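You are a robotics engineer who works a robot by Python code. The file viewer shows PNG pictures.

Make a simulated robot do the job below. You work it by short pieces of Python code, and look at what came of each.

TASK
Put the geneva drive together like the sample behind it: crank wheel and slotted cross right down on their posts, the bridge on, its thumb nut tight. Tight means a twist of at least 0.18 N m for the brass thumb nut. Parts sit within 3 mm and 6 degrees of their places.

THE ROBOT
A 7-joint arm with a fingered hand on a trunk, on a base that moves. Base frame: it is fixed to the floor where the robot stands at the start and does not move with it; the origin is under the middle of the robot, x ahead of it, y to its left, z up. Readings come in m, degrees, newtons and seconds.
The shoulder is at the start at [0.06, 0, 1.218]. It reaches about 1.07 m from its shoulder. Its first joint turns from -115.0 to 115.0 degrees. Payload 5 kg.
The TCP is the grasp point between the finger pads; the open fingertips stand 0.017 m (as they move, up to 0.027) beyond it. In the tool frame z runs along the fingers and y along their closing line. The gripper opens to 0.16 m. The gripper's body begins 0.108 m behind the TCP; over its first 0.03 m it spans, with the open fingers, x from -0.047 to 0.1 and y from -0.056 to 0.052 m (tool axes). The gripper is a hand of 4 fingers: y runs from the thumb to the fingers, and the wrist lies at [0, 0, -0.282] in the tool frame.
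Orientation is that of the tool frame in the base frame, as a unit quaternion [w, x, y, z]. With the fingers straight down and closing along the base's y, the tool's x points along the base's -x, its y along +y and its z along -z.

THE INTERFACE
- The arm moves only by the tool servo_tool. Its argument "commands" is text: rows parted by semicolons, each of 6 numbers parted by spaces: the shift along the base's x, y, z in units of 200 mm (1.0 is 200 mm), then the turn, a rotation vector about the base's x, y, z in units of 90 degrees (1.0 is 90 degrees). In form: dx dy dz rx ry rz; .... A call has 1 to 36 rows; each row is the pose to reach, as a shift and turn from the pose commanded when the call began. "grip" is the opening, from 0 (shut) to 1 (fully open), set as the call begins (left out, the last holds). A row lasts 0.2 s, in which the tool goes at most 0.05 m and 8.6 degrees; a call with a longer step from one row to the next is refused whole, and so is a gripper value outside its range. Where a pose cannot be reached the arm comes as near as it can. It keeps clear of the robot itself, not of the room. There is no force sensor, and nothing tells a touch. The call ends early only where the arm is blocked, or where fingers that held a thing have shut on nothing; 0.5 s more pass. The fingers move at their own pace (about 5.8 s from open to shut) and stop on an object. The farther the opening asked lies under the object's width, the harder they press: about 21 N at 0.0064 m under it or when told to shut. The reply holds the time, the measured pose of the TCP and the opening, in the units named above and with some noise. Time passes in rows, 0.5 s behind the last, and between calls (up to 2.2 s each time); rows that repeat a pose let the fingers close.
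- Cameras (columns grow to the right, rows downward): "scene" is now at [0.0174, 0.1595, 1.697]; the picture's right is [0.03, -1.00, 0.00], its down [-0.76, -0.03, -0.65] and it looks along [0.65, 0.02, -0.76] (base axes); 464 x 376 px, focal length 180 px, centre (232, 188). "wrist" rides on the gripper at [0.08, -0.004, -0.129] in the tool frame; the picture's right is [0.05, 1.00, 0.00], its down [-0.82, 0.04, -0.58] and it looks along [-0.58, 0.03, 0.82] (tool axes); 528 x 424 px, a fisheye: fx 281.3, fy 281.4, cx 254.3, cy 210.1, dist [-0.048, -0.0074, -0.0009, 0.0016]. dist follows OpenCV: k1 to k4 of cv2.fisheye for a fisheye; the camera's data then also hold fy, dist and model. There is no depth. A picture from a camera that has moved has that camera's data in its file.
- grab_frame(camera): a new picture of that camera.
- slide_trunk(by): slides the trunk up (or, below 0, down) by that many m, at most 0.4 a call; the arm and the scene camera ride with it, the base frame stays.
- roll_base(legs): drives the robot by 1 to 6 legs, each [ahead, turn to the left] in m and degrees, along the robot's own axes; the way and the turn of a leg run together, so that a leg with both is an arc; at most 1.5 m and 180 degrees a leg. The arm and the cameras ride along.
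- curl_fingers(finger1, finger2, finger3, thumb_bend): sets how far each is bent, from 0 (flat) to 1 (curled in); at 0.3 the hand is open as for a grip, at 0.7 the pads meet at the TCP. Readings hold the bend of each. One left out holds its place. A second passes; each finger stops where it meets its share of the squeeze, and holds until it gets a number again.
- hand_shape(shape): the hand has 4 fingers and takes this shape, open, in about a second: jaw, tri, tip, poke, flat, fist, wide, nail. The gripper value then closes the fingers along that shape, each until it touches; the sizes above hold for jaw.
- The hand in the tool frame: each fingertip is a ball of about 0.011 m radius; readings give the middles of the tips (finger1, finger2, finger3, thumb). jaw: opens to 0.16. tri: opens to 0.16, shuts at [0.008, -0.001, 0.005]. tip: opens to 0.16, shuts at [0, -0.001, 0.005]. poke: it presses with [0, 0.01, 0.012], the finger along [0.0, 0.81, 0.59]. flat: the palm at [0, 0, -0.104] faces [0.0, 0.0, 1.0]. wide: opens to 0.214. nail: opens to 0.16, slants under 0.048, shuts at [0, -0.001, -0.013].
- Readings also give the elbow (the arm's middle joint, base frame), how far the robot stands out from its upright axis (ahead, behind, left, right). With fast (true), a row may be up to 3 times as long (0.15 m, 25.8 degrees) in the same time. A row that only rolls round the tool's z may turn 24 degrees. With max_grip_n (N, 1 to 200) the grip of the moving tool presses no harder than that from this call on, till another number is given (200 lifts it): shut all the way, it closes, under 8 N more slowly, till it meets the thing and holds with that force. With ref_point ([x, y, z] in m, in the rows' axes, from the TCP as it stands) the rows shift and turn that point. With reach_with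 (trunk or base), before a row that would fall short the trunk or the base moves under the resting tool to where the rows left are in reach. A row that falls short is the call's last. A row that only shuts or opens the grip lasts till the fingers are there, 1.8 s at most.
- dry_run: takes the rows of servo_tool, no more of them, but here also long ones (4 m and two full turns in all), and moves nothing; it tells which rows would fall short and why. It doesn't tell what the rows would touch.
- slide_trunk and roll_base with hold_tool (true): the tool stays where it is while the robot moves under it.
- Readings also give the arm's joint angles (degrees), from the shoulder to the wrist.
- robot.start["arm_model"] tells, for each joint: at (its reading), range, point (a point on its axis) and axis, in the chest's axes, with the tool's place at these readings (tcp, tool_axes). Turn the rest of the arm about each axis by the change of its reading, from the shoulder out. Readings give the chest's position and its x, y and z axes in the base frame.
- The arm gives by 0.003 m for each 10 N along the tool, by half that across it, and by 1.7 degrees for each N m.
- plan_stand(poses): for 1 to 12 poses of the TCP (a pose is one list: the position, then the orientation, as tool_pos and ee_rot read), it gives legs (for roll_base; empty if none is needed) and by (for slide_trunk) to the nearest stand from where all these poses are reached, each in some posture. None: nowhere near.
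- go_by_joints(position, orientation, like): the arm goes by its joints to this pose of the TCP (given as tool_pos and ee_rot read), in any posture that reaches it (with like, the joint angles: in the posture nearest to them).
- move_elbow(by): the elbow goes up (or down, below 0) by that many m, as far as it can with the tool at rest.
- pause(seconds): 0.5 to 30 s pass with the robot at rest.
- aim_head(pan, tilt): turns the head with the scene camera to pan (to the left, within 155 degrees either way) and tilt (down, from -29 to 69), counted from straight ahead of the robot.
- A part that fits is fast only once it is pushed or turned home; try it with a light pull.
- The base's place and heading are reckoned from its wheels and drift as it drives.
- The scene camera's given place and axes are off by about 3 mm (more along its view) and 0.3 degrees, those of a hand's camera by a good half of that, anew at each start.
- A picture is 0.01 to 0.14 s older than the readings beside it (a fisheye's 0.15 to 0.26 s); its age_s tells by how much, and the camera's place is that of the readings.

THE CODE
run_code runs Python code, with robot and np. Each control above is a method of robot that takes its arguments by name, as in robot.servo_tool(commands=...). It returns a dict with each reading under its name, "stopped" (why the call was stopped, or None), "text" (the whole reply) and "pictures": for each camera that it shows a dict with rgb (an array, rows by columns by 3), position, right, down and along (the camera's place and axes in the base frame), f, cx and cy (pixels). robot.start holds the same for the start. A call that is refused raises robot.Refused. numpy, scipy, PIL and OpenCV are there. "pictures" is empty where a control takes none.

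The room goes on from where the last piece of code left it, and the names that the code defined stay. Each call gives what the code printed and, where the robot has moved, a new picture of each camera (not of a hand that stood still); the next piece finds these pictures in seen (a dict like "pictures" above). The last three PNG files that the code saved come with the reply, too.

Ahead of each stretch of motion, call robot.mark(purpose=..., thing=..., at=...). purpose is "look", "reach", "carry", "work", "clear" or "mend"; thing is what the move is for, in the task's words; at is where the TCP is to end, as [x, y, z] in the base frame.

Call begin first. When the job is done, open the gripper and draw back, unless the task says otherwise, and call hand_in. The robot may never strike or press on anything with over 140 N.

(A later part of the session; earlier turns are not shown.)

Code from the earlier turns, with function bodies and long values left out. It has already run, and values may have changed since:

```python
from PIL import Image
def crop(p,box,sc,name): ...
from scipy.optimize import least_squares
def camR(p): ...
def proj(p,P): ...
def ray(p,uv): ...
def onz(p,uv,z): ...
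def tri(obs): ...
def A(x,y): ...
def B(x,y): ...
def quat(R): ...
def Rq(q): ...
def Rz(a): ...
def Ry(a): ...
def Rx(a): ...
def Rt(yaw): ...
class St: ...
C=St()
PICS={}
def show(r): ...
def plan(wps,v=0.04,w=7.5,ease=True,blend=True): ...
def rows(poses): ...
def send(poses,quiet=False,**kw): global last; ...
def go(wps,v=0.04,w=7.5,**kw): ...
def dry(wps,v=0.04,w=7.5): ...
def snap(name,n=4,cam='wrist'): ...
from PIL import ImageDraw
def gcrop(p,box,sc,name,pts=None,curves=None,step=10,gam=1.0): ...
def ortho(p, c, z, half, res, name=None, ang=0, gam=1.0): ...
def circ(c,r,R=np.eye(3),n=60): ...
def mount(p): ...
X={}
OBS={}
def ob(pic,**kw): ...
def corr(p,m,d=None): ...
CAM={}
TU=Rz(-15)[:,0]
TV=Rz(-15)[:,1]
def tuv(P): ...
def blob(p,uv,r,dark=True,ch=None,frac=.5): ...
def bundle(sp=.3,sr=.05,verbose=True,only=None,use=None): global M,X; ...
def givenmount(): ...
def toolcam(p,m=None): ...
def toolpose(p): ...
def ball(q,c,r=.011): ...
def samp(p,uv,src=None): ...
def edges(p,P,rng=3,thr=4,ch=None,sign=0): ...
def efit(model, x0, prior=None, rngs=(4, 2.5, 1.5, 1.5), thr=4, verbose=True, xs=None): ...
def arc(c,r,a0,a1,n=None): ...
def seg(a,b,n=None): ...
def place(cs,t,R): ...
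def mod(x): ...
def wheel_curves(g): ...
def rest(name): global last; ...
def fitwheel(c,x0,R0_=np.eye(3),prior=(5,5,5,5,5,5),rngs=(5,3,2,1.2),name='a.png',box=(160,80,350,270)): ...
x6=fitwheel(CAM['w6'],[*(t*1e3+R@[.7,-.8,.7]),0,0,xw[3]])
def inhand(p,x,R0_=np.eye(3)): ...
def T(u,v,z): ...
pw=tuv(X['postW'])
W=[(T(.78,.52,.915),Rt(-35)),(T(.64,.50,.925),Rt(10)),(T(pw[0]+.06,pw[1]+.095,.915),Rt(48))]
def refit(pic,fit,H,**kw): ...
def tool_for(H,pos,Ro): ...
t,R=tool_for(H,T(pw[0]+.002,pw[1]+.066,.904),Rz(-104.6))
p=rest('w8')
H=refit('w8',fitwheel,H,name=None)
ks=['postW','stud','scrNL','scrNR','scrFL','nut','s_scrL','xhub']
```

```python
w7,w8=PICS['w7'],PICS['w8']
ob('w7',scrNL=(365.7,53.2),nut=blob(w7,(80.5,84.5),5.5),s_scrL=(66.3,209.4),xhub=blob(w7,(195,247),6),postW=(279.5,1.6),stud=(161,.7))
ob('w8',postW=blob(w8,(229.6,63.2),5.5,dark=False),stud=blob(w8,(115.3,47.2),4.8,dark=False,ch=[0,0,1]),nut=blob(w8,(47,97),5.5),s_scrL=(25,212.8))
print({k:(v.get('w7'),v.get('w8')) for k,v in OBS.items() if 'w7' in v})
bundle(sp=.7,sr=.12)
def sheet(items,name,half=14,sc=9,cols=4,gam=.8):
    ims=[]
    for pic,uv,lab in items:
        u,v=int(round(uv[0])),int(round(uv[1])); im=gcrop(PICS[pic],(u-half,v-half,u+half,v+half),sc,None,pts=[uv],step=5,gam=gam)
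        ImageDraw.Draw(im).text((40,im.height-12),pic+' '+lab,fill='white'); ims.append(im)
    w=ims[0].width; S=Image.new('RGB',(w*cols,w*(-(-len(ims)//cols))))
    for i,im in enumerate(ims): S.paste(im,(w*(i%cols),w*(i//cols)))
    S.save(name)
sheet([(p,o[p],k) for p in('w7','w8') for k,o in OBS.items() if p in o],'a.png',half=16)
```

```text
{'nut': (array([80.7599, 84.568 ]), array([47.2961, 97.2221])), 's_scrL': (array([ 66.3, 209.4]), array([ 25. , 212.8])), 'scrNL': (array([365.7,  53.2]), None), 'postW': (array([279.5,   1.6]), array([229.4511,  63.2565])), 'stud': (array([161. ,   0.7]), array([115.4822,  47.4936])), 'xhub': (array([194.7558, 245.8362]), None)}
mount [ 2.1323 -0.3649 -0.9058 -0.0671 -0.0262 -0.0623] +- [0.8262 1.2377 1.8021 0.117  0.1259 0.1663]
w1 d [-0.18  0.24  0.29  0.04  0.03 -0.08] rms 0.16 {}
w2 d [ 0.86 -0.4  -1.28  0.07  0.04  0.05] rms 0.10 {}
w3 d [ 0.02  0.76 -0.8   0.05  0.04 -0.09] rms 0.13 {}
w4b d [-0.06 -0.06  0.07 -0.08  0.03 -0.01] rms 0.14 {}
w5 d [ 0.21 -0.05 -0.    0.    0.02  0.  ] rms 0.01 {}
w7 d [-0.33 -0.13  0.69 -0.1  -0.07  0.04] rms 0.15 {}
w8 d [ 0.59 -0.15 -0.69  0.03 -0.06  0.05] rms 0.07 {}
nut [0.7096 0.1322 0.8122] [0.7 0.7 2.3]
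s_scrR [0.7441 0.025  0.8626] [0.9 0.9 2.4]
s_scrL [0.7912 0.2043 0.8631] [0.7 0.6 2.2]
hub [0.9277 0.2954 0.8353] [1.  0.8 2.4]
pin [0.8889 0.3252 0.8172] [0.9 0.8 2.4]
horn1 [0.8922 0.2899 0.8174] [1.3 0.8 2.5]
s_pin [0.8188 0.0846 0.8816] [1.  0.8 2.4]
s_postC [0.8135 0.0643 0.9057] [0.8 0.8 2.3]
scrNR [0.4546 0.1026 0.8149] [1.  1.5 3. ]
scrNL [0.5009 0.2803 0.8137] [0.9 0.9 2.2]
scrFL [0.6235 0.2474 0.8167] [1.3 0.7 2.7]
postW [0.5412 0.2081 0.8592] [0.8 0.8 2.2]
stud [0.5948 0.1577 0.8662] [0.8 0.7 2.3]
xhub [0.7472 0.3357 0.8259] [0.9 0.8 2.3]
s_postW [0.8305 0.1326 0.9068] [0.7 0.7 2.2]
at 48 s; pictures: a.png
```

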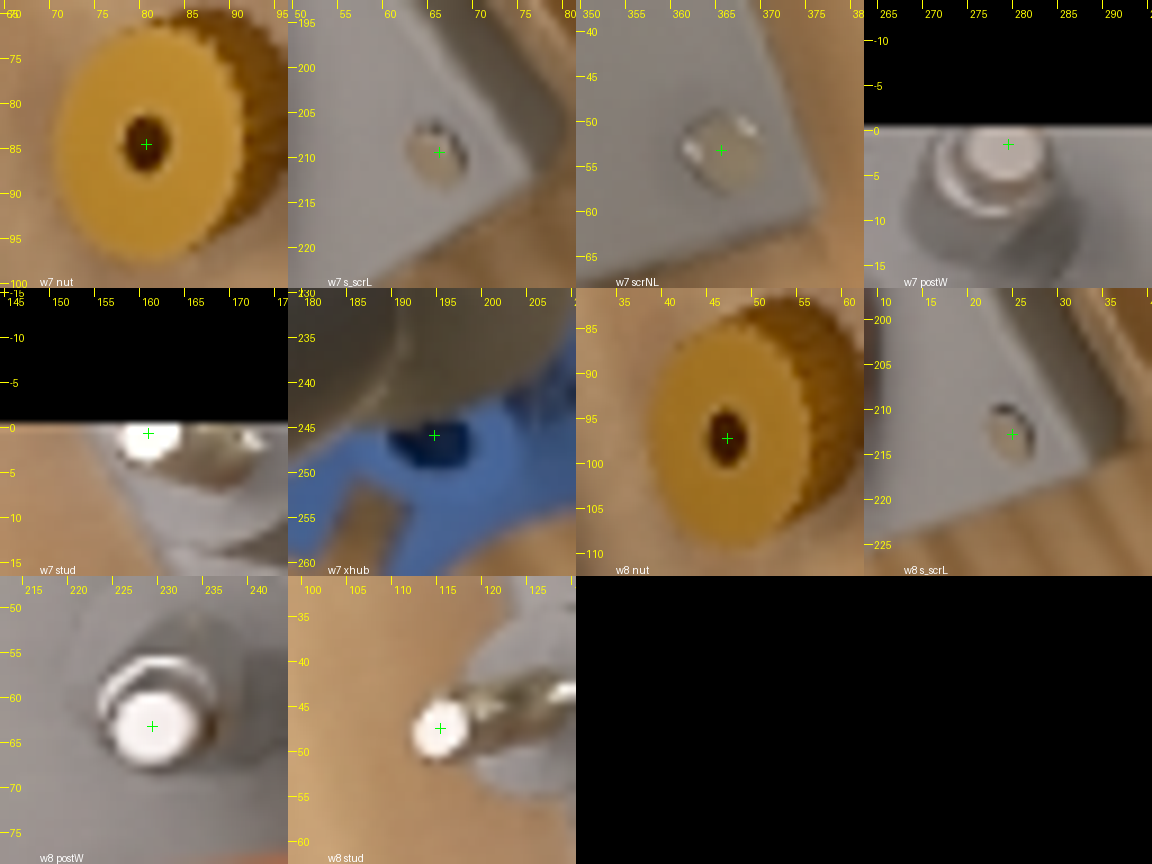

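```python
H=refit('w8',fitwheel,H,name=None)
def delta(pic,P):
    # where a point given in this picture's own (uncorrected) frame lies in the fitted world, minus itself
    a=corr(PICS[pic],M); b=CAM[pic]
    return b['position']+camR(b)@camR(a).T@(np.array(P)-a['position'])-P, camR(b)@camR(a).T
def objpose(pic,H):
    t,R=toolpose(PICS[pic]); P=t+R@H[0]; d,dR=delta(pic,P); return P+d,dR@R@H[1]
def cmd_for(pic,H,pos,Ro):
    P,R=objpose(pic,H); dR=Ro@R.T; p=PICS[pic]
    Rn=dR@p['cR']; return p['cp']+p['cR']@H[0]+(np.array(pos)-P)-Rn@H[0],Rn
print(objpose('w8',H))
t,R=cmd_for('w8',H,[*X['postW'][:2],.898],Rz(-104.6)); print(t,C.p)
go([(t,R)],v=.025)
p=rest('w9'); H=refit('w9',fitwheel,H,name=None)
X['postC']=onz(CAM['w2'],OBS['postC']['w2'],X['postW'][2]);X['scrFR']=onz(CAM['w2'],OBS['scrFR']['w2'],.8145)
ks=['postC','stud','scrNR','scrFR','nut','scrNL']
sheet([('w9',proj(CAM['w9'],X[k])[0],k) for k in ks],'a.png',half=16,cols=3,sc=10)
```

```text
fit [559.46 271.09 904.85   0.23   0.05  -0.05] 
 sd [0.04 0.05 0.08 0.08 0.06 0.08] n 245 med 0.20 px
obj at [559.46 271.09 904.85] axis tilt x,y [ 0.05 -0.21] yaw -104.72 in tool [1.17 0.6  1.2 ]
(array([0.5588, 0.2707, 0.9053]), array([[-0.2554,  0.9668,  0.0008],
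       [-0.9668, -0.2554, -0.003 ],
       [-0.0027, -0.0016,  1.    ]]))
[0.5436 0.2101 0.8987] [0.5611 0.2727 0.906 ]
t 49.4 stop None pos [0.5423, 0.2106, 0.8999] err mm [-1.3  0.5  1.2] rot err [ 0.01  0.29 -0.33] w 0.015 
  q [8.3, 28.0, 27.3, 140.1, -41.8, 20.5, -118.9] elbow [0.4069, 0.1189, 1.5431] trunk [-0.827, 0.163] 
  tips [[0.0291, 0.0157, 0.006], [0.0005, 0.0202, 0.0071], [-0.0298, 0.0145, 0.0056], [0.0003, -0.0203, 0.0034]] [0.68, 0.65, 0.68, 0.66]
w9 tool [540.72 210.08 898.98] off [-2.84  0.03  0.29] [ 0.06  0.31 -0.22] w 0.015
fit [539.68 209.46 897.6    0.06   0.09  -0.02] 
 sd [0.04 0.05 0.07 0.08 0.06 0.08] n 240 med 0.17 px
obj at [539.68 209.46 897.6 ] axis tilt x,y [0.03 0.14] yaw -104.67 in tool [1.1  0.58 1.35]
at 50 s; pictures: scene, wrist, a.png
```

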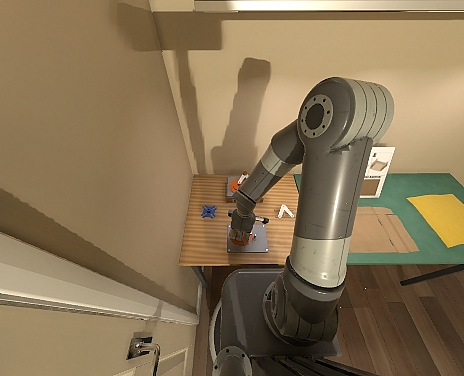

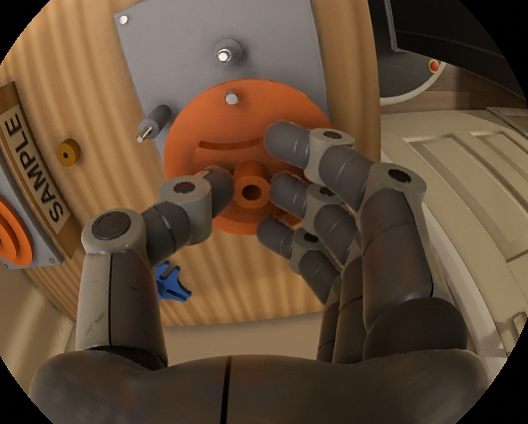

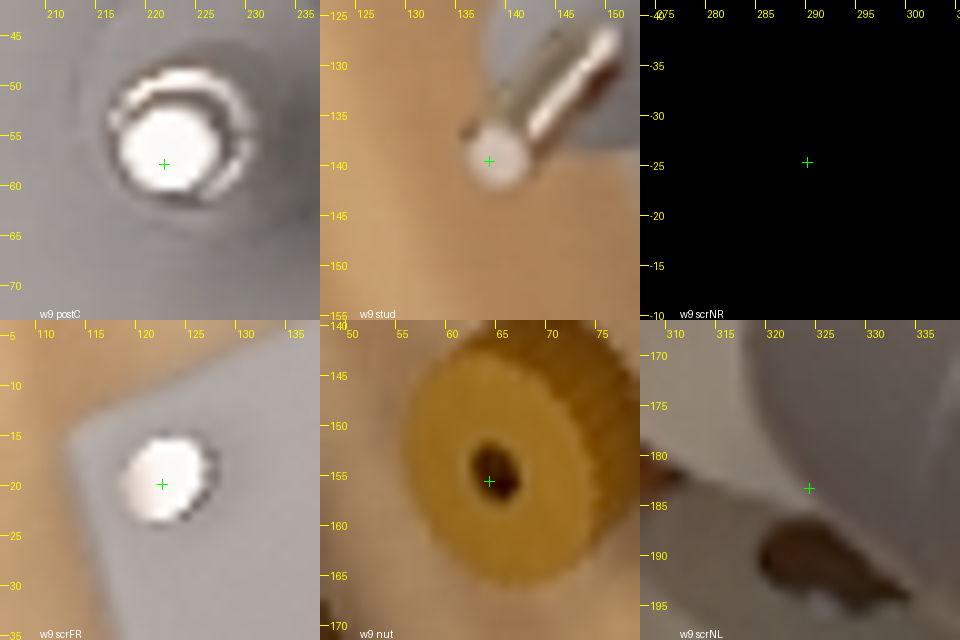

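```python
w9=PICS['w9']
print(proj(CAM['w9'],X['s_scrL']))
ob('w9',postC=(222.35,56.3),stud=blob(w9,(139.3,139),4.6,dark=False,ch=[0,0,1]),nut=blob(w9,(65,155),5.5),scrFR=(122.9,19.4))
bundle(sp=.7,sr=.12,only=['postW','postC','stud','scrFR','scrNR','scrNL','scrFL','nut'])
H=refit('w9',fitwheel,H,name='b.png')
P,R=objpose('w9',H); print('bottom - post',(P-R[:,2]*.033-X['postW'])*1e3,np.degrees(R[:2,2]))
d=X['postC']-X['postW']; print(np.linalg.norm(d),np.degrees(np.arctan2(d[1],d[0])))
d=X['s_postC']-X['s_postW']; print(np.linalg.norm(d),np.degrees(np.arctan2(d[1],d[0])))
d=X['s_pin']-X['s_postW']; print(np.linalg.norm(d[:2]),np.degrees(np.arctan2(d[1],d[0])))
sheet([('w9',proj(CAM['w9'],X[k])[0],k) for k in ['s_scrL','postC','stud']]+[('w2',proj(CAM['w2'],X[k])[0],k) for k in ['postW','postC','stud']],'a.png',half=14,cols=3,sc=14)
```

```text
[[ 50.7603 261.0488]]
mount [ 2.0285 -0.3946 -0.9297 -0.0713 -0.0357 -0.044 ] +- [0.7579 1.2372 1.7882 0.1155 0.122  0.1613]
w1 d [-0.16  0.19  0.27  0.05  0.04 -0.08] rms 0.16 {}
w2 d [ 0.85 -0.54 -1.28  0.08  0.04  0.04] rms 0.10 {}
w3 d [-0.03  0.66 -0.79  0.06  0.04 -0.1 ] rms 0.13 {}
w4b d [-0.06 -0.05  0.16 -0.09  0.04 -0.01] rms 0.14 {}
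w5 d [ 0.23 -0.04  0.    0.    0.02  0.  ] rms 0.01 {}
w7 d [-0.17 -0.27  0.66 -0.09 -0.07  0.05] rms 0.15 {}
w8 d [ 0.77 -0.24 -0.71  0.04 -0.05  0.07] rms 0.07 {}
w9 d [-0.33  0.3  -0.04 -0.03 -0.04  0.01] rms 0.07 {}
nut [0.7095 0.132  0.8119] [0.6 0.6 2.3]
scrNR [0.4544 0.1025 0.8149] [0.9 1.5 2.9]
scrNL [0.5008 0.2803 0.8137] [0.8 0.9 2.2]
scrFL [0.6233 0.2473 0.8166] [1.3 0.7 2.7]
postW [0.5411 0.208  0.8592] [0.7 0.7 2.2]
stud [0.5946 0.1577 0.8663] [0.7 0.6 2.2]
scrFR [0.5795 0.0684 0.8127] [1.2 1.2 3.4]
postC [0.5238 0.1401 0.8576] [0.8 0.8 2.4]
fit [539.78 209.38 897.61  -0.     0.    -0.02] 
 sd [0.04 0.05 0.07 0.08 0.06 0.08] n 240 med 0.17 px
obj at [539.78 209.38 897.61] axis tilt x,y [0.03 0.13] yaw -104.69 in tool [1.12 0.45 1.34]
bottom - post [-0.7384  1.382   5.6817] [-0.0081  0.117 ]
0.0700929448052779 -104.25052540862615
0.07039751185184505 -103.99174128007877
0.04943494051937561 -103.67929982602793
at 50 s; pictures: b.png, a.png
```

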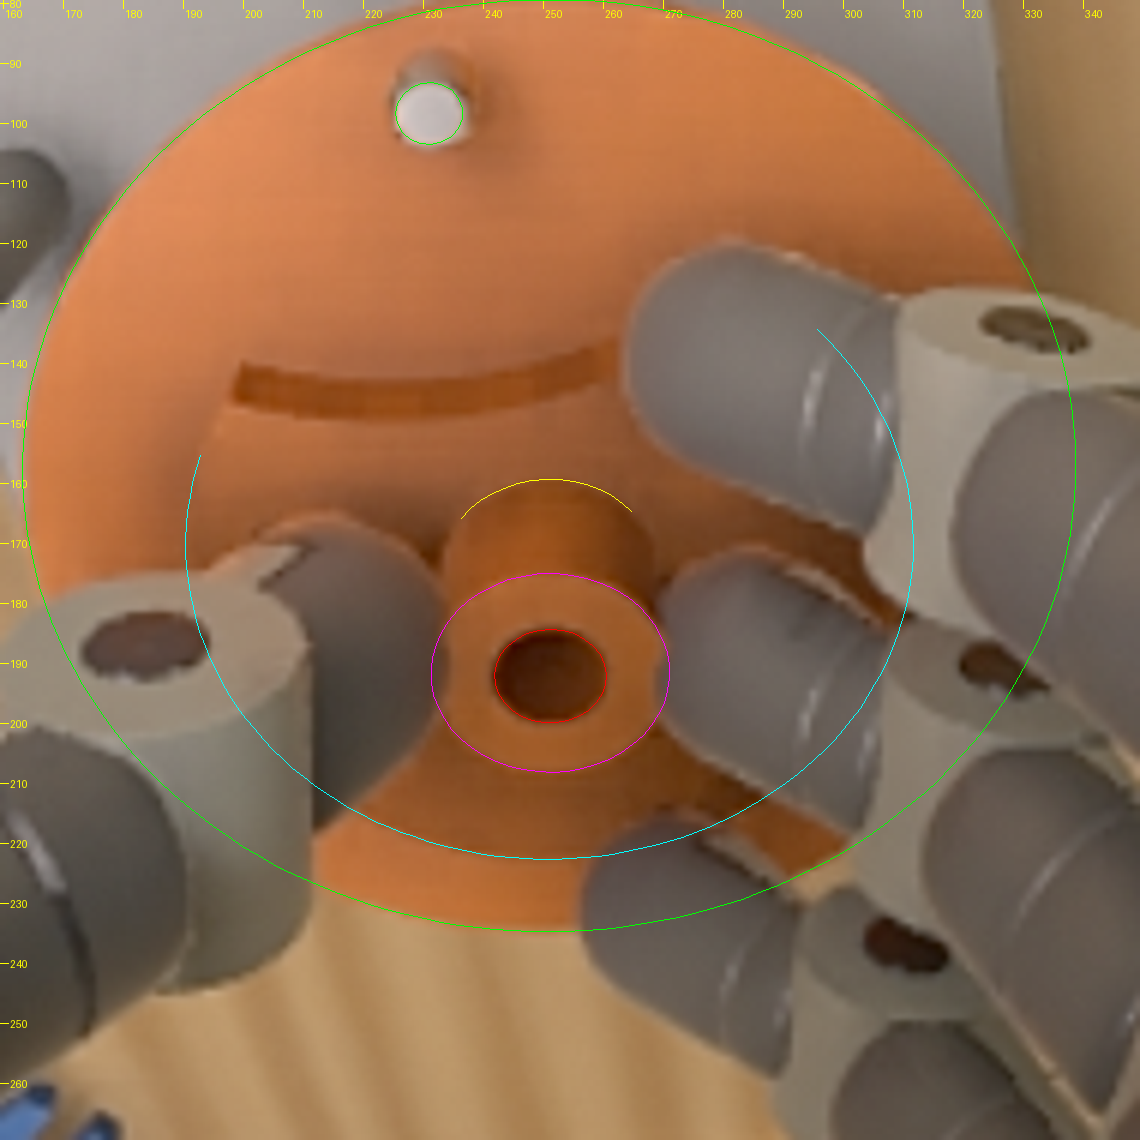

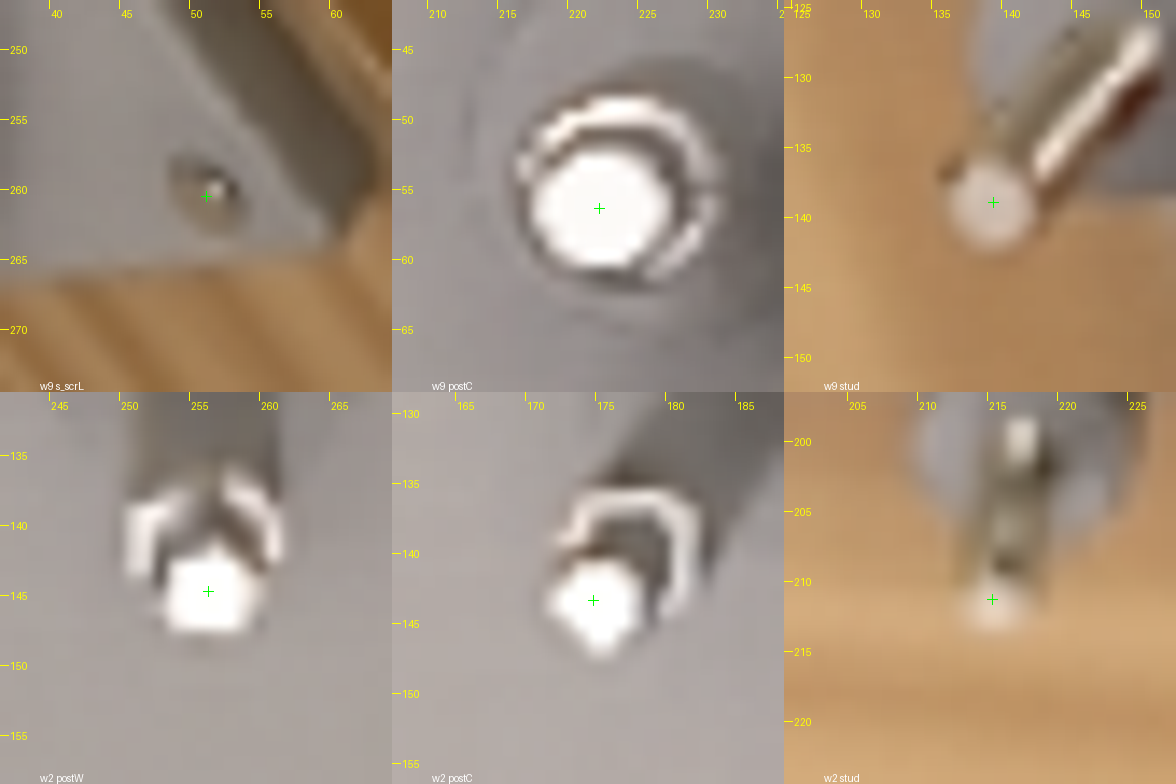

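```python
YAW=-104.25
def localize(pic,obs,sp=.7,sr=.1):
    ob(pic,**obs); ks=list(obs); P=np.array([X[k] for k in ks]); uv=np.array([obs[k] for k in ks],float)
    f=lambda d:np.r_[(proj(corr(PICS[pic],M,d),P)-uv).ravel()/.2,d[:3]/sp,d[3:]/sr]
    d=least_squares(f,np.zeros(6),loss='soft_l1',f_scale=2).x; CAM[pic]=corr(PICS[pic],M,d)
    print('loc',pic,np.round(d,2),{k:np.round(e,2).tolist() for k,e in zip(ks,proj(CAM[pic],P)-uv)})
DET={'postC':dict(r=5.8,dark=False),'postW':dict(r=5.8,dark=False),'stud':dict(r=4.8,dark=False,ch=[0,0,1]),'nut':dict(r=5.5),'scrFR':dict(r=6,dark=False),'scrNR':dict(r=6,dark=False),'scrNL':dict(r=6,dark=False),'scrFL':dict(r=6,dark=False)}
def autoloc(pic,ks,name='a.png',k_=1.):
    o={}
    for k in ks:
        d=dict(DET[k]); d['r']=round(d['r']*k_*8)/8; o[k]=blob(PICS[pic],proj(CAM[pic],X[k])[0],**d)
    localize(pic,o)
    if name: sheet([(pic,o[k],k) for k in ks],name,half=14,sc=9)
t,R=cmd_for('w9',H,[*X['postW'][:2],.8885],Rz(YAW))
go([(t+[0,0,.005],R),(t,R)],v=.004)
p=rest('w10'); H=refit('w10',fitwheel,H,name=None); autoloc('w10',['postC','stud','nut','scrFR'],k_=1.05)
P,R=objpose('w10',H); print('bottom - post',(P-R[:,2]*.033-X['postW'])*1e3,np.degrees(R[:2,2]))
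```

```text
t 51.1 stop None pos [0.5439, 0.2088, 0.8886] err mm [-0.4  0.2 -0.7] rot err [-0.21  0.22 -0.24] w 0.015 
  q [6.4, 29.7, 25.0, 139.6, -43.5, 18.9, -117.4] elbow [0.4175, 0.1219, 1.5347] trunk [-0.827, 0.163] 
  tips [[0.0291, 0.0157, 0.006], [0.0005, 0.0202, 0.0071], [-0.0298, 0.0145, 0.0056], [0.0003, -0.0203, 0.0034]] [0.68, 0.65, 0.68, 0.66]
w10 tool [543.45 208.06 888.51] off [-0.84 -0.55 -0.81] [-0.04  0.3  -0.18] w 0.015
fit [542.51 207.28 887.25  -0.09   0.04   0.03] 
 sd [0.04 0.05 0.07 0.08 0.06 0.08] n 246 med 0.19 px
obj at [542.51 207.28 887.25] axis tilt x,y [0.1  0.05] yaw -104.15 in tool [1.18 0.42 1.23]
loc w10 [ 0.31  0.71 -0.53  0.05  0.04  0.07] {'postC': [0.05, -0.16], 'stud': [-0.03, 0.51], 'nut': [0.06, -0.33], 'scrFR': [-0.04, 0.02]}
bottom - post [ 1.0247 -0.4313 -4.1514] [0.1899 0.062 ]
at 52 s; pictures: scene, wrist, a.png
```

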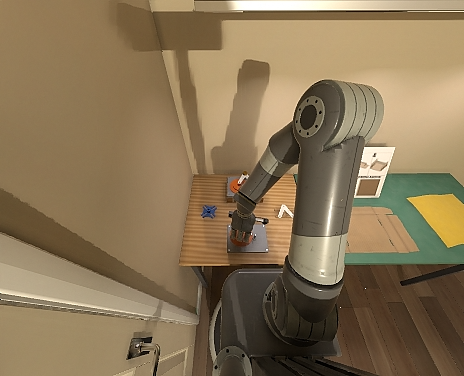

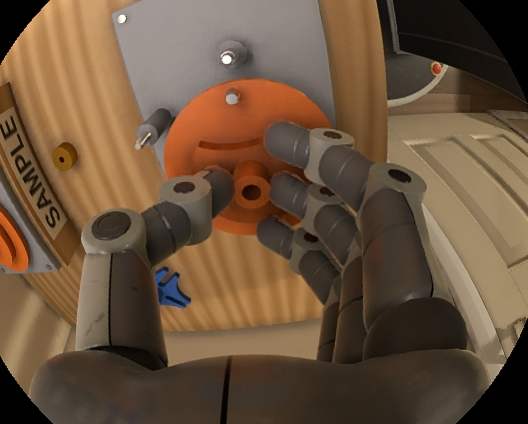

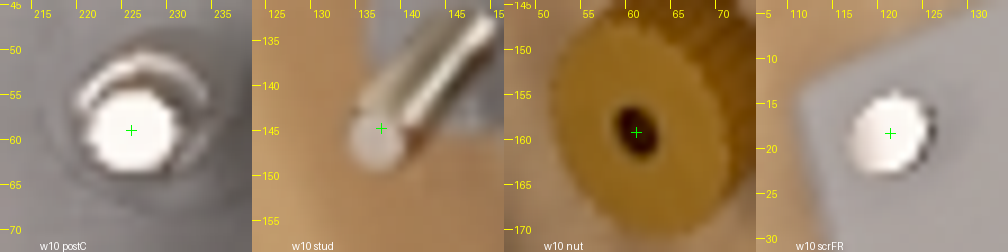

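```python
o={k:OBS[k]['w10'] for k in ['postC','nut','scrFR']}; o['stud']=np.array([137.4,146.2]); localize('w10',o)
P,R=objpose('w10',H); print('bottom - post',(P-R[:,2]*.033-X['postW'])*1e3,np.degrees(R[:2,2]))
t,R=cmd_for('w10',H,[*X['postW'][:2],.8805],Rz(YAW)); print((t-C.p)*1e3)
go([(t+[0,0,.006],R),(t,R)],v=.003)
p=rest('w11'); H1=refit('w11',fitwheel,H,name=None); autoloc('w11',['postC','nut','scrFR'],k_=1.1)
P,R=objpose('w11',H1); print('bottom - post',(P-R[:,2]*.033-X['postW'])*1e3,np.degrees(R[:2,2]))
sheet([('w11',proj(CAM['w11'],X[k])[0],k) for k in ['postC','nut','scrFR','stud']],'a.png')
```

```text
loc w10 [ 0.56 -0.07  0.27  0.03 -0.06 -0.03] {'postC': [0.1, 0.17], 'nut': [-0.09, -0.01], 'scrFR': [-0.24, 0.02], 'stud': [0.11, -0.22]}
bottom - post [ 1.0853 -0.562  -5.2342] [0.0569 0.1112]
[-1.1182  0.4942 -6.4445]
t 52.8 stop None pos [0.5441, 0.2093, 0.8849] err mm [0.9 0.2 2. ] rot err [ 0.15  0.16 -0.31] w 0.0151 
  q [5.8, 30.3, 24.1, 139.7, -43.8, 17.4, -116.4] elbow [0.42, 0.12, 1.5304] trunk [-0.827, 0.163] 
  tips [[0.0298, 0.0158, 0.0065], [0.0003, 0.0198, 0.0059], [-0.0298, 0.0145, 0.0056], [0.0003, -0.0203, 0.0034]] [0.68, 0.65, 0.68, 0.66]
w11 tool [541.52 209.17 884.18] off [-1.66  0.06  1.3 ] [ 0.17  0.13 -0.22] w 0.015
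fit [540.66 208.37 883.97  -1.1    0.03   0.03] 
 sd [0.04 0.04 0.07 0.08 0.06 0.08] n 255 med 0.17 px
obj at [540.66 208.37 883.97] axis tilt x,y [ 0.93 -0.56] yaw -104.25 in tool [1.12 0.35 0.17]
loc w11 [-1.07  0.55  0.41 -0.01 -0.03 -0.04] {'postC': [0.03, 0.02], 'nut': [0.04, -0.1], 'scrFR': [-0.12, 0.08]}
bottom - post [ 0.4423  0.8216 -8.2049] [ 0.8832 -0.5482]
at 53 s; pictures: scene, wrist, a.png
```

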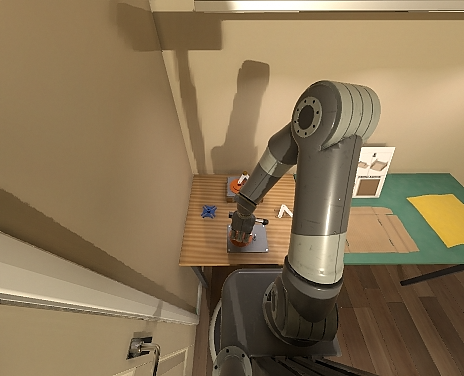

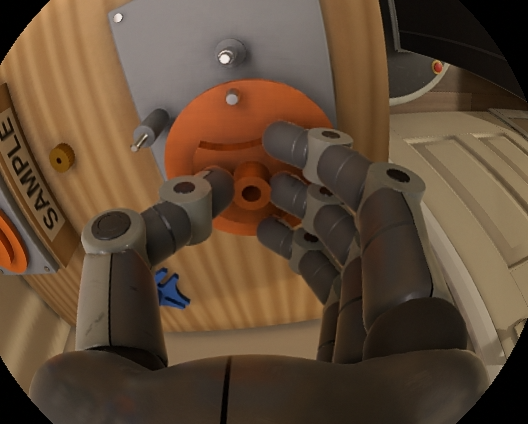

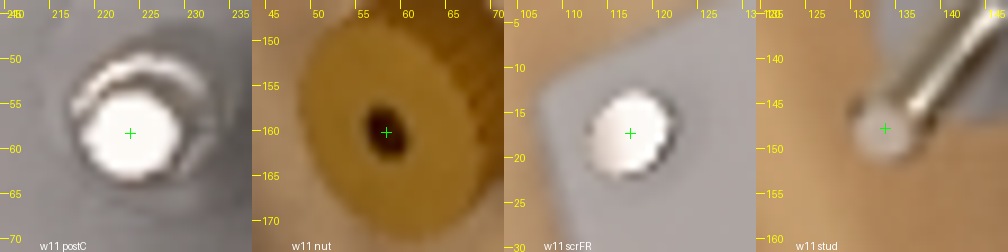

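```python
robot.mark(purpose='work',thing='crank wheel',at=[0.543,0.208,0.85])
c0=C.p.copy()
send([(c0+np.array(d)*1e-3,C.R) for d in [(0,-.2,2.2),(0,-.7,2.6),(-.1,-.8,1.5),(-.1,-.8,0)]])
p=rest('w12'); H1=refit('w12',fitwheel,H,name=None); autoloc('w12',['postC','nut','scrFR'],k_=1.1,name=None)
P,R=objpose('w12',H1); print('bottom - post',(P-R[:,2]*.033-X['postW'])*1e3,np.degrees(R[:2,2]))
```

```text
t 54.6 stop None pos [0.5418, 0.2073, 0.8825] err mm [-1.3 -1.  -0.4] rot err [ 0.25  0.21 -0.15] w 0.0154 
  q [5.8, 30.7, 23.8, 139.7, -44.1, 17.2, -116.4] elbow [0.4233, 0.1183, 1.5322] trunk [-0.827, 0.163] 
  tips [[0.0301, 0.0163, 0.006], [-0.0008, 0.0204, 0.007], [-0.0298, 0.0145, 0.0056], [0.0004, -0.0209, 0.0041]] [0.68, 0.65, 0.68, 0.66]
w12 tool [542.38 207.69 882.21] off [-0.69 -0.62 -0.67] [ 0.3   0.21 -0.18] w 0.0145
fit [541.14 207.12 880.95   0.18  -0.6    0.65] 
 sd [0.04 0.04 0.07 0.07 0.06 0.07] n 244 med 0.13 px
obj at [541.14 207.12 880.95] axis tilt x,y [-0.07  0.23] yaw -103.58 in tool [1.15 0.79 1.22]
loc w12 [-0.2   0.02  0.48  0.05  0.03  0.  ] {'postC': [0.05, 0.03], 'nut': [0.11, -0.12], 'scrFR': [-0.16, 0.04]}
bottom - post [  0.29    -0.8699 -11.6707] [-0.0287  0.2642]
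at 55 s; pictures: scene, wrist
```

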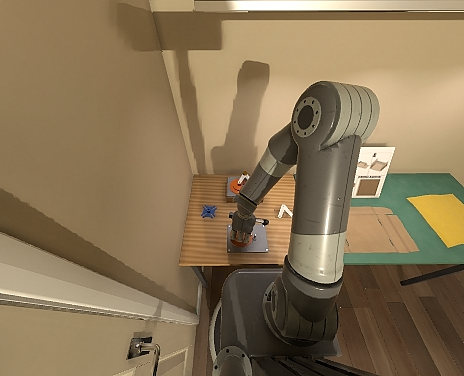

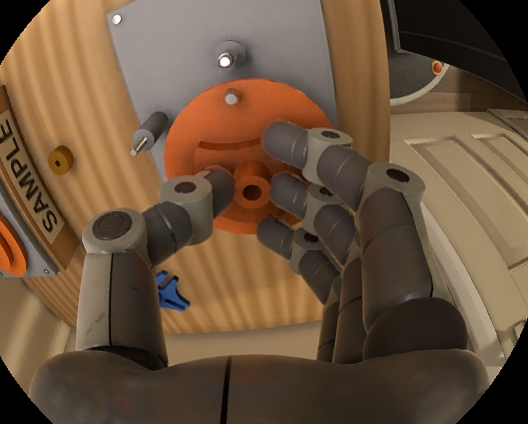

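```python
H=H1
t,R=cmd_for('w12',H,[X['postW'][0]+.0002,X['postW'][1]-.0005,.8478],Rz(YAW)); print((t-C.p)*1e3)
robot.mark(purpose='carry',thing='crank wheel',at=t.tolist())
go([(t,R)],v=.006)
p=rest('w13'); H1=refit('w13',fitwheel,H,name='b.png'); autoloc('w13',['postC','nut','scrFR'],k_=1.3)
P,R=objpose('w13',H1); print('hub top - post',(P-X['postW'])*1e3,np.degrees(R[:2,2]),np.degrees(np.arctan2(R[1,0],R[0,0])))
```

```text
[ -0.066    0.197  -32.7082]
t 57.0 stop None pos [0.5421, 0.2075, 0.8505] err mm [-0.9 -1.   0.3] rot err [-0.1  -0.12  0.12] w 0.0149 
  q [-2.7, 35.0, 14.8, 139.0, -47.1, 10.1, -108.8] elbow [0.4524, 0.1372, 1.5119] trunk [-0.827, 0.163] 
  tips [[0.0292, 0.0153, 0.0063], [-0.0008, 0.0204, 0.007], [-0.0304, 0.0158, 0.006], [0.0002, -0.0206, 0.003]] [0.68, 0.65, 0.67, 0.66]
w13 tool [543.03 208.67 850.43] off [0.02 0.16 0.25] [-0.13 -0.19  0.11] w 0.0149
fit [542.14 207.69 849.34  -0.27   0.13   0.69] 
 sd [0.05 0.04 0.07 0.09 0.07 0.08] n 235 med 0.16 px
obj at [542.14 207.69 849.34] axis tilt x,y [-0.2   0.21] yaw -103.3 in tool [1.33 0.28 1.04]
loc w13 [ 0.68 -0.44 -0.02  0.1   0.03 -0.06] {'postC': [0.2, -0.07], 'nut': [0.06, -0.26], 'scrFR': [-0.38, 0.28]}
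hub top - post [  0.1471  -0.474  -10.2477] [-0.1628  0.2996] -103.23691179262053
at 57 s; pictures: scene, wrist, b.png, a.png
```

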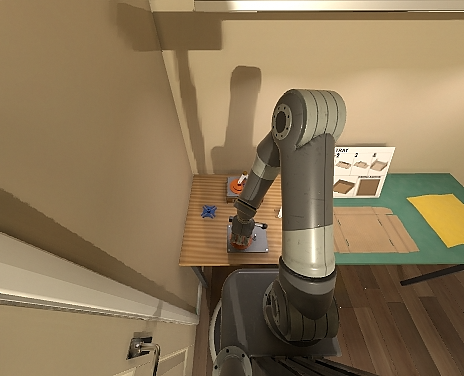

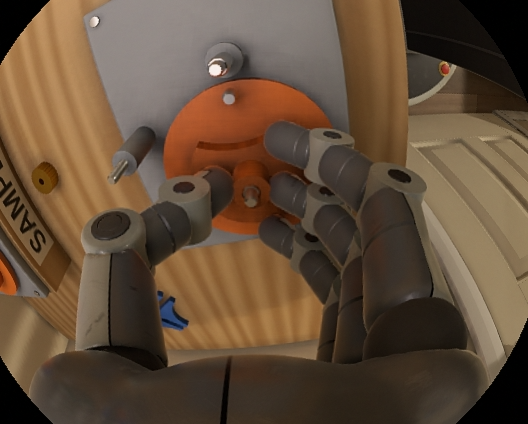

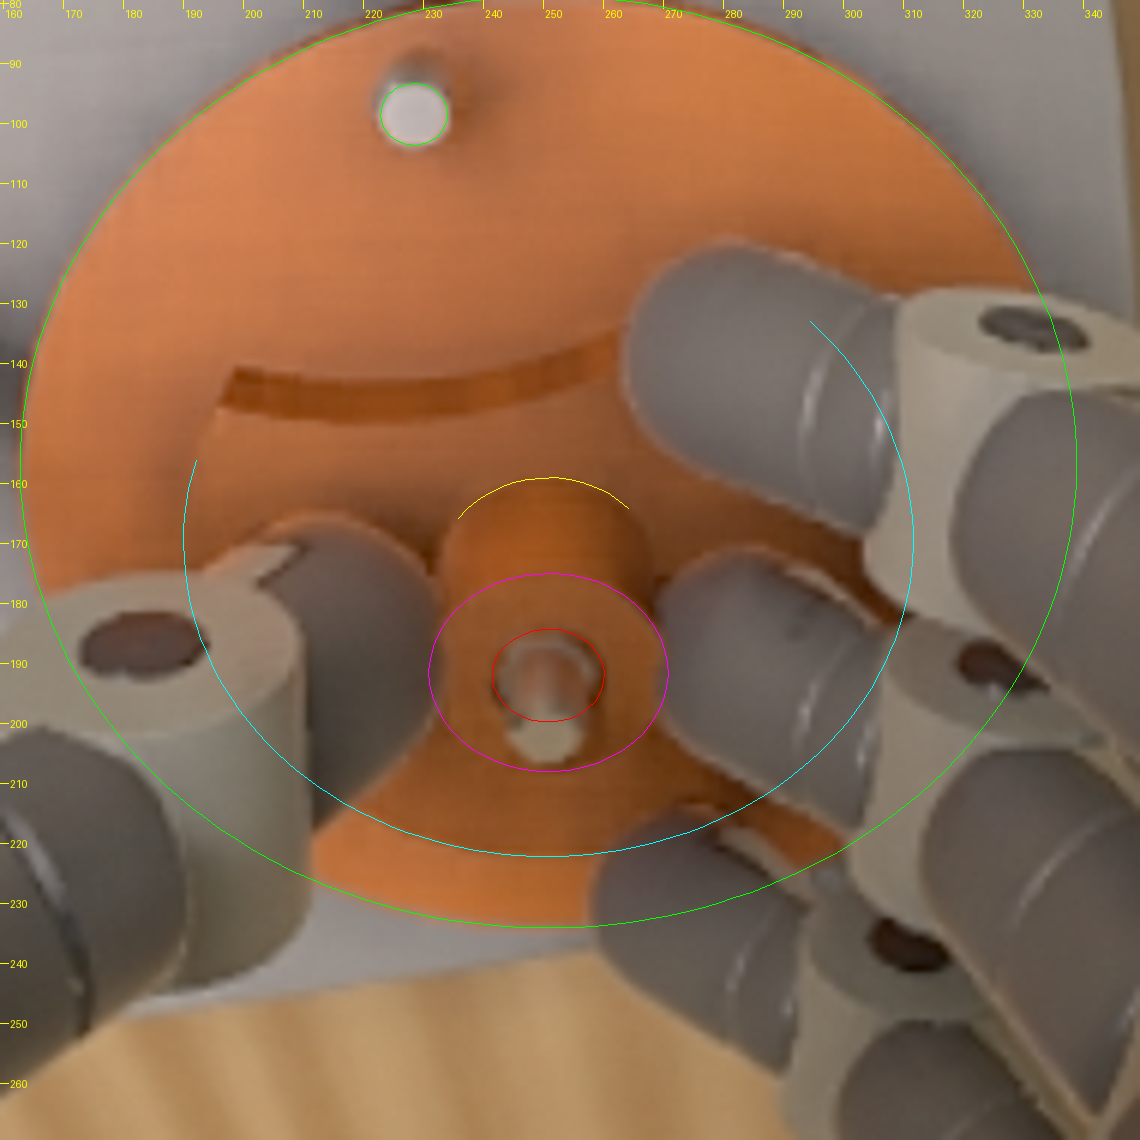

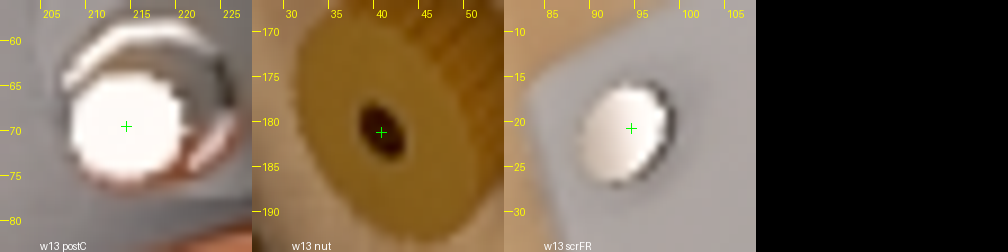

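```python
def cross_curves(g):
    z1,r3,r4,sw,s0,ro,ad,ar=g
    cs=[arc((0,0,0),r3,0,360,50),arc((0,0,0),r4,0,360,30)]
    for k in range(4):
        one=[seg((s0+2,sw,z1),(ro-2,sw,z1),18),seg((s0+2,-sw,z1),(ro-2,-sw,z1),18),arc((s0,0,z1),sw,110,250,8),
             arc((ad/2**.5,ad/2**.5,z1),ar,225-34,225+34,30),arc((0,0,z1),ro,6,10,4),arc((0,0,z1),ro,-10,-6,4)]
        cs+=[c@Rz(90*k).T for c in one]
    return cs
a=onz(CAM['w3'],(341.5,46.5),.808);b=onz(CAM['w3'],(375,116),.808); th=np.degrees(np.arctan2(*(b-a)[1::-1])); print(th,np.linalg.norm(b-a),(a+b)/2)
def mod(x):
    cs=place(cross_curves(x[4:]),x[:3],Rz(x[3]))
    return [(CAM[p],c,dict(ch=[-.3,0,1])) for p in('w3','w1') for c in cs]
xc=efit(mod,[*(X['xhub']*1e3),th,-18,11,5,3.8,20,50,70,37.8],rngs=(2.5,2,1.5,1.2))
gcrop(CAM['w3'],(315,35,405,130),10,'a.png',curves=[proj(CAM['w3'],c) for c in place(cross_curves(xc[4:]),xc[:3],Rz(xc[3]))],gam=.7)
```

```text
24.87255476901771 0.09710056082775007 [0.7462 0.3343 0.808 ]
fit [746.96 335.25 826.76  24.73 -19.03  10.97   4.94   4.48  20.43  49.17  70.05  38.05] 
 sd [0.04 0.04 0.15 0.04 0.14 0.06 0.07 0.03 0.12 0.08 0.68 0.64] n 800 med 0.12 px
at 57 s; pictures: a.png
```

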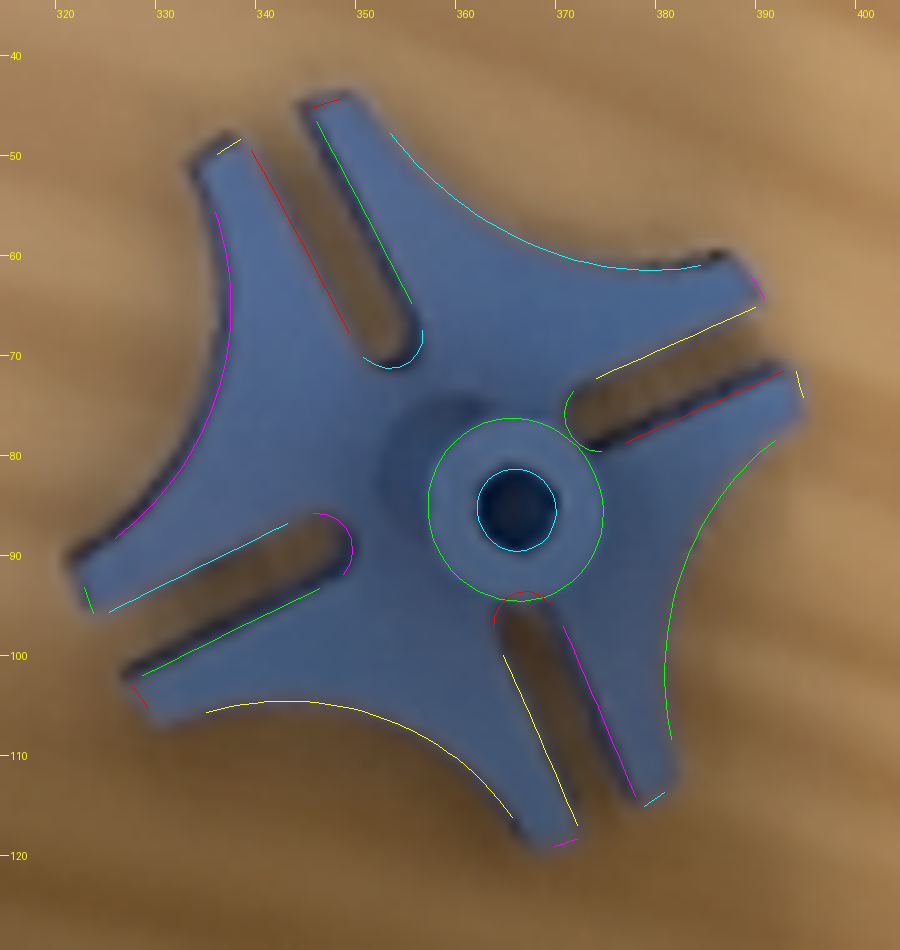

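```python
GC=xc[4:].copy(); H=H1
send([(C.p,Rz(-.7)@C.R)],quiet=True)
robot.mark(purpose='clear',thing='crank wheel',at=(C.p+[0,0,.05]).tolist())
send([(C.p,C.R)],grip=0.04/0.16)
go([(C.p+[0,0,.04],None)],v=.02)
p=rest('w14')
x14=fitwheel(CAM['w14'],[*(X['postW'][:2]*1e3),849,0,0,YAW],box=(160,40,350,230))
```

```text
t 59.5 stop None pos [0.5417, 0.2079, 0.8487] err mm [-1.3 -0.6 -1.5] rot err [-0.1  -0.1  -0.11] w 0.0424 
  q [-3.1, 35.1, 14.4, 138.9, -46.8, 9.8, -108.1] elbow [0.4544, 0.1387, 1.5123] trunk [-0.827, 0.163] 
  tips [[0.0298, 0.0305, 0.0062], [0.0, 0.0309, 0.007], [-0.0303, 0.0304, 0.0053], [-0.0003, -0.0337, 0.0041]] [0.6, 0.6, 0.6, 0.59]
t 60.6 stop None pos [0.5417, 0.2074, 0.8881] err mm [-1.3 -1.1 -2.1] rot err [-0.11  0.15 -0.1 ] w 0.0412 
  q [6.0, 29.2, 24.2, 140.2, -41.8, 17.8, -117.4] elbow [0.4152, 0.1184, 1.5356] trunk [-0.827, 0.163] 
  tips [[0.0293, 0.0305, 0.0057], [0.0, 0.0309, 0.007], [-0.0303, 0.0304, 0.0053], [0.0004, -0.0326, 0.0049]] [0.6, 0.6, 0.6, 0.6]
w14 tool [542.34 208.01 889.76] off [-0.67 -0.5  -0.41] [-0.03  0.11 -0.05] w 0.0412
fit [ 542.17  207.78  850.11    0.02   -0.17 -104.33] 
 sd [0.04 0.04 0.08 0.08 0.08 0.09] n 296 med 0.11 px
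at 61 s; pictures: scene, wrist, a.png
```

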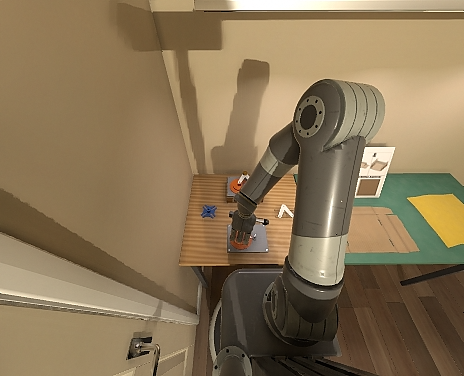

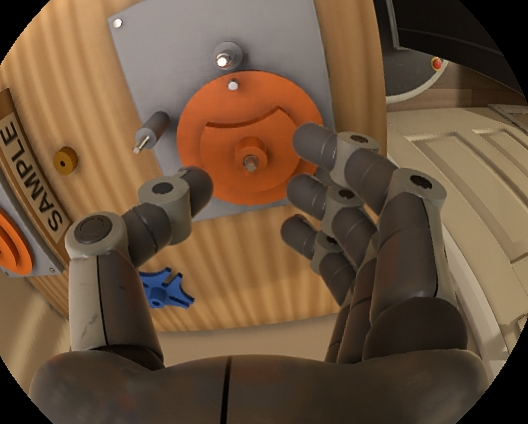

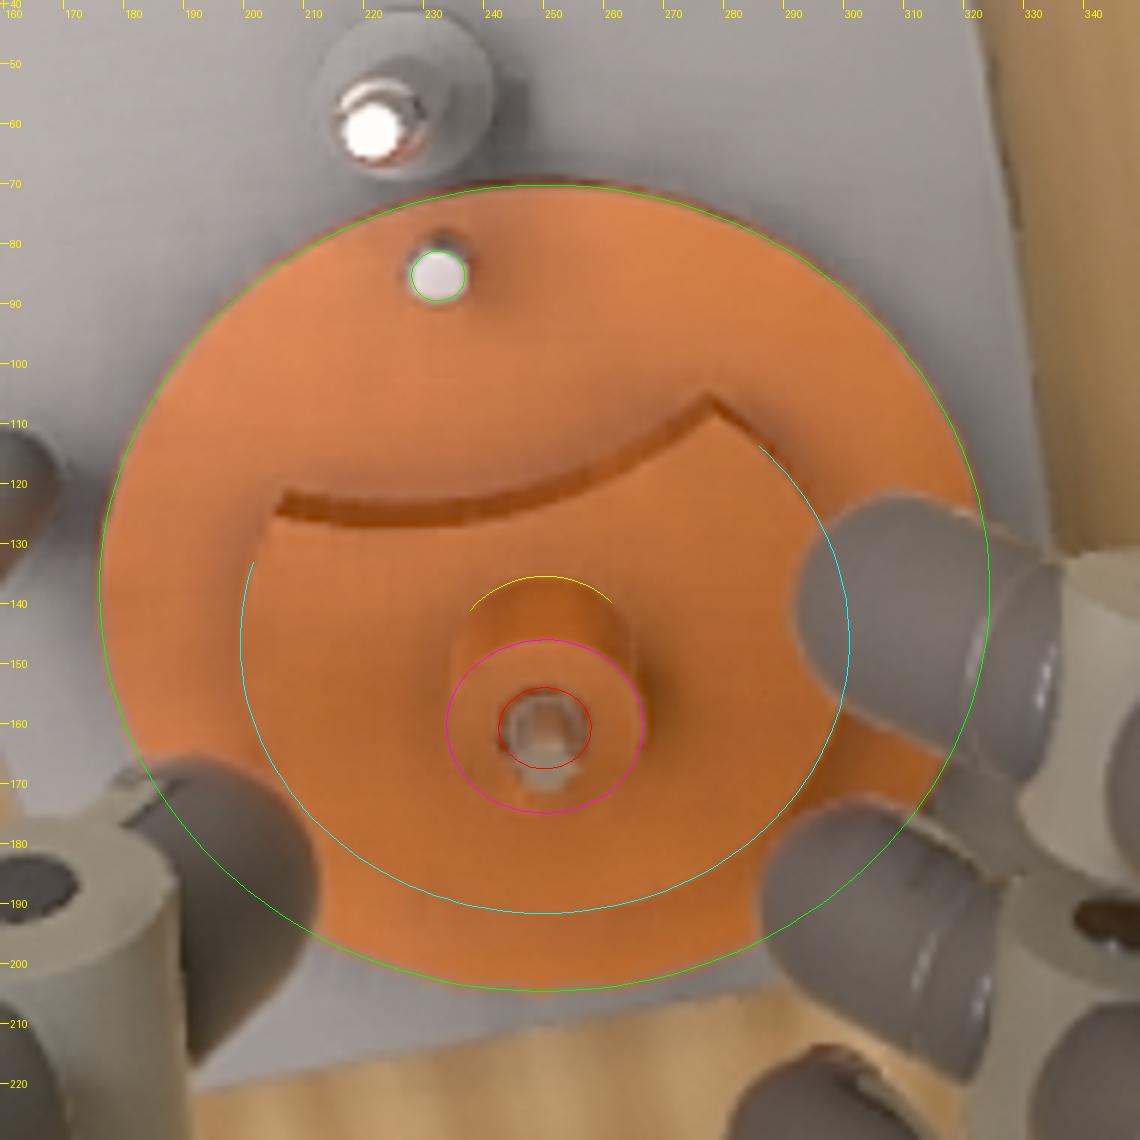

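```python
w14=PICS['w14']
autoloc('w14',['postC','nut','scrFR'],k_=1.05,name=None)
def onx(q,uv,x):
    d=ray(q,uv);o=q['position'];return o+d*(x-o[0])/d[0]
q=toolcam(w14)
print('thumb',onx(q,(93,230),.016),onx(q,(162,187),.015),'f1',onx(q,(420,181),.043),onx(q,(358,139),.042))
print('block',onz(CAM['w4b'],(53.5,106),.854),onz(CAM['w3'],(270,114),.854))
robot.mark(purpose='reach',thing='slotted cross',at=[.747,.335,.826])
go([([.58,.235,.90],Rt(52)),([.72,.32,.89],Rt(13)),([.7475,.3365,.865],Rt(7))])
p=rest('w15')
def fitcross(c,x0,R0_=np.eye(3),prior=(5,5,5,5,5,5),rngs=(5,3,2,1.2),name='a.png',box=(160,80,350,270)):
    f=lambda x:place(cross_curves(GC),x[:3],R0_@Rx(x[3])@Ry(x[4])@Rz(x[5]))
    x=efit(lambda x:[(c,k,dict(ch=[-.3,0,1])) for k in f(x)],x0,prior=prior,rngs=rngs)
    gcrop(c,box,6,name,curves=[proj(c,k) for k in f(x)],gam=.7); return x
x15=fitcross(CAM['w15'],[*xc[:3],0,0,xc[3]],box=(160,60,350,250))
```

```text
loc w14 [ 0.31 -0.67  0.2   0.06  0.04  0.01] {'postC': [0.07, -0.04], 'nut': [0.06, -0.12], 'scrFR': [-0.11, 0.11]}
thumb [ 0.016  -0.0628 -0.0547] [ 0.015  -0.0422 -0.0193] f1 [ 0.043   0.0601 -0.0518] [ 0.042   0.0477 -0.0131]
block [0.7833 0.2271 0.854 ] [0.767  0.2227 0.854 ]
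t 63.5 stop None pos [0.7472, 0.3372, 0.8654] err mm [-0.3  0.7  0.4] rot err [ 0.22  0.13 -0.12] w 0.0412 
  q [-19.1, 48.6, 14.9, 98.3, -29.6, 41.4, -77.8] elbow [0.5169, 0.2186, 1.4438] trunk [-0.827, 0.163] 
  tips [[0.0293, 0.0305, 0.0057], [0.0, 0.0309, 0.007], [-0.0303, 0.0304, 0.0053], [0.0004, -0.0326, 0.0049]] [0.6, 0.6, 0.6, 0.6]
w15 tool [745.83 336.84 865.01] off [-1.67  0.34  0.01] [ 0.24  0.07 -0.06] w 0.0412
fit [745.87 335.11 826.48  -0.17  -0.2   24.68] 
 sd [0.07 0.04 0.16 0.11 0.11 0.04] n 351 med 0.16 px
at 64 s; pictures: scene, wrist, a.png
```

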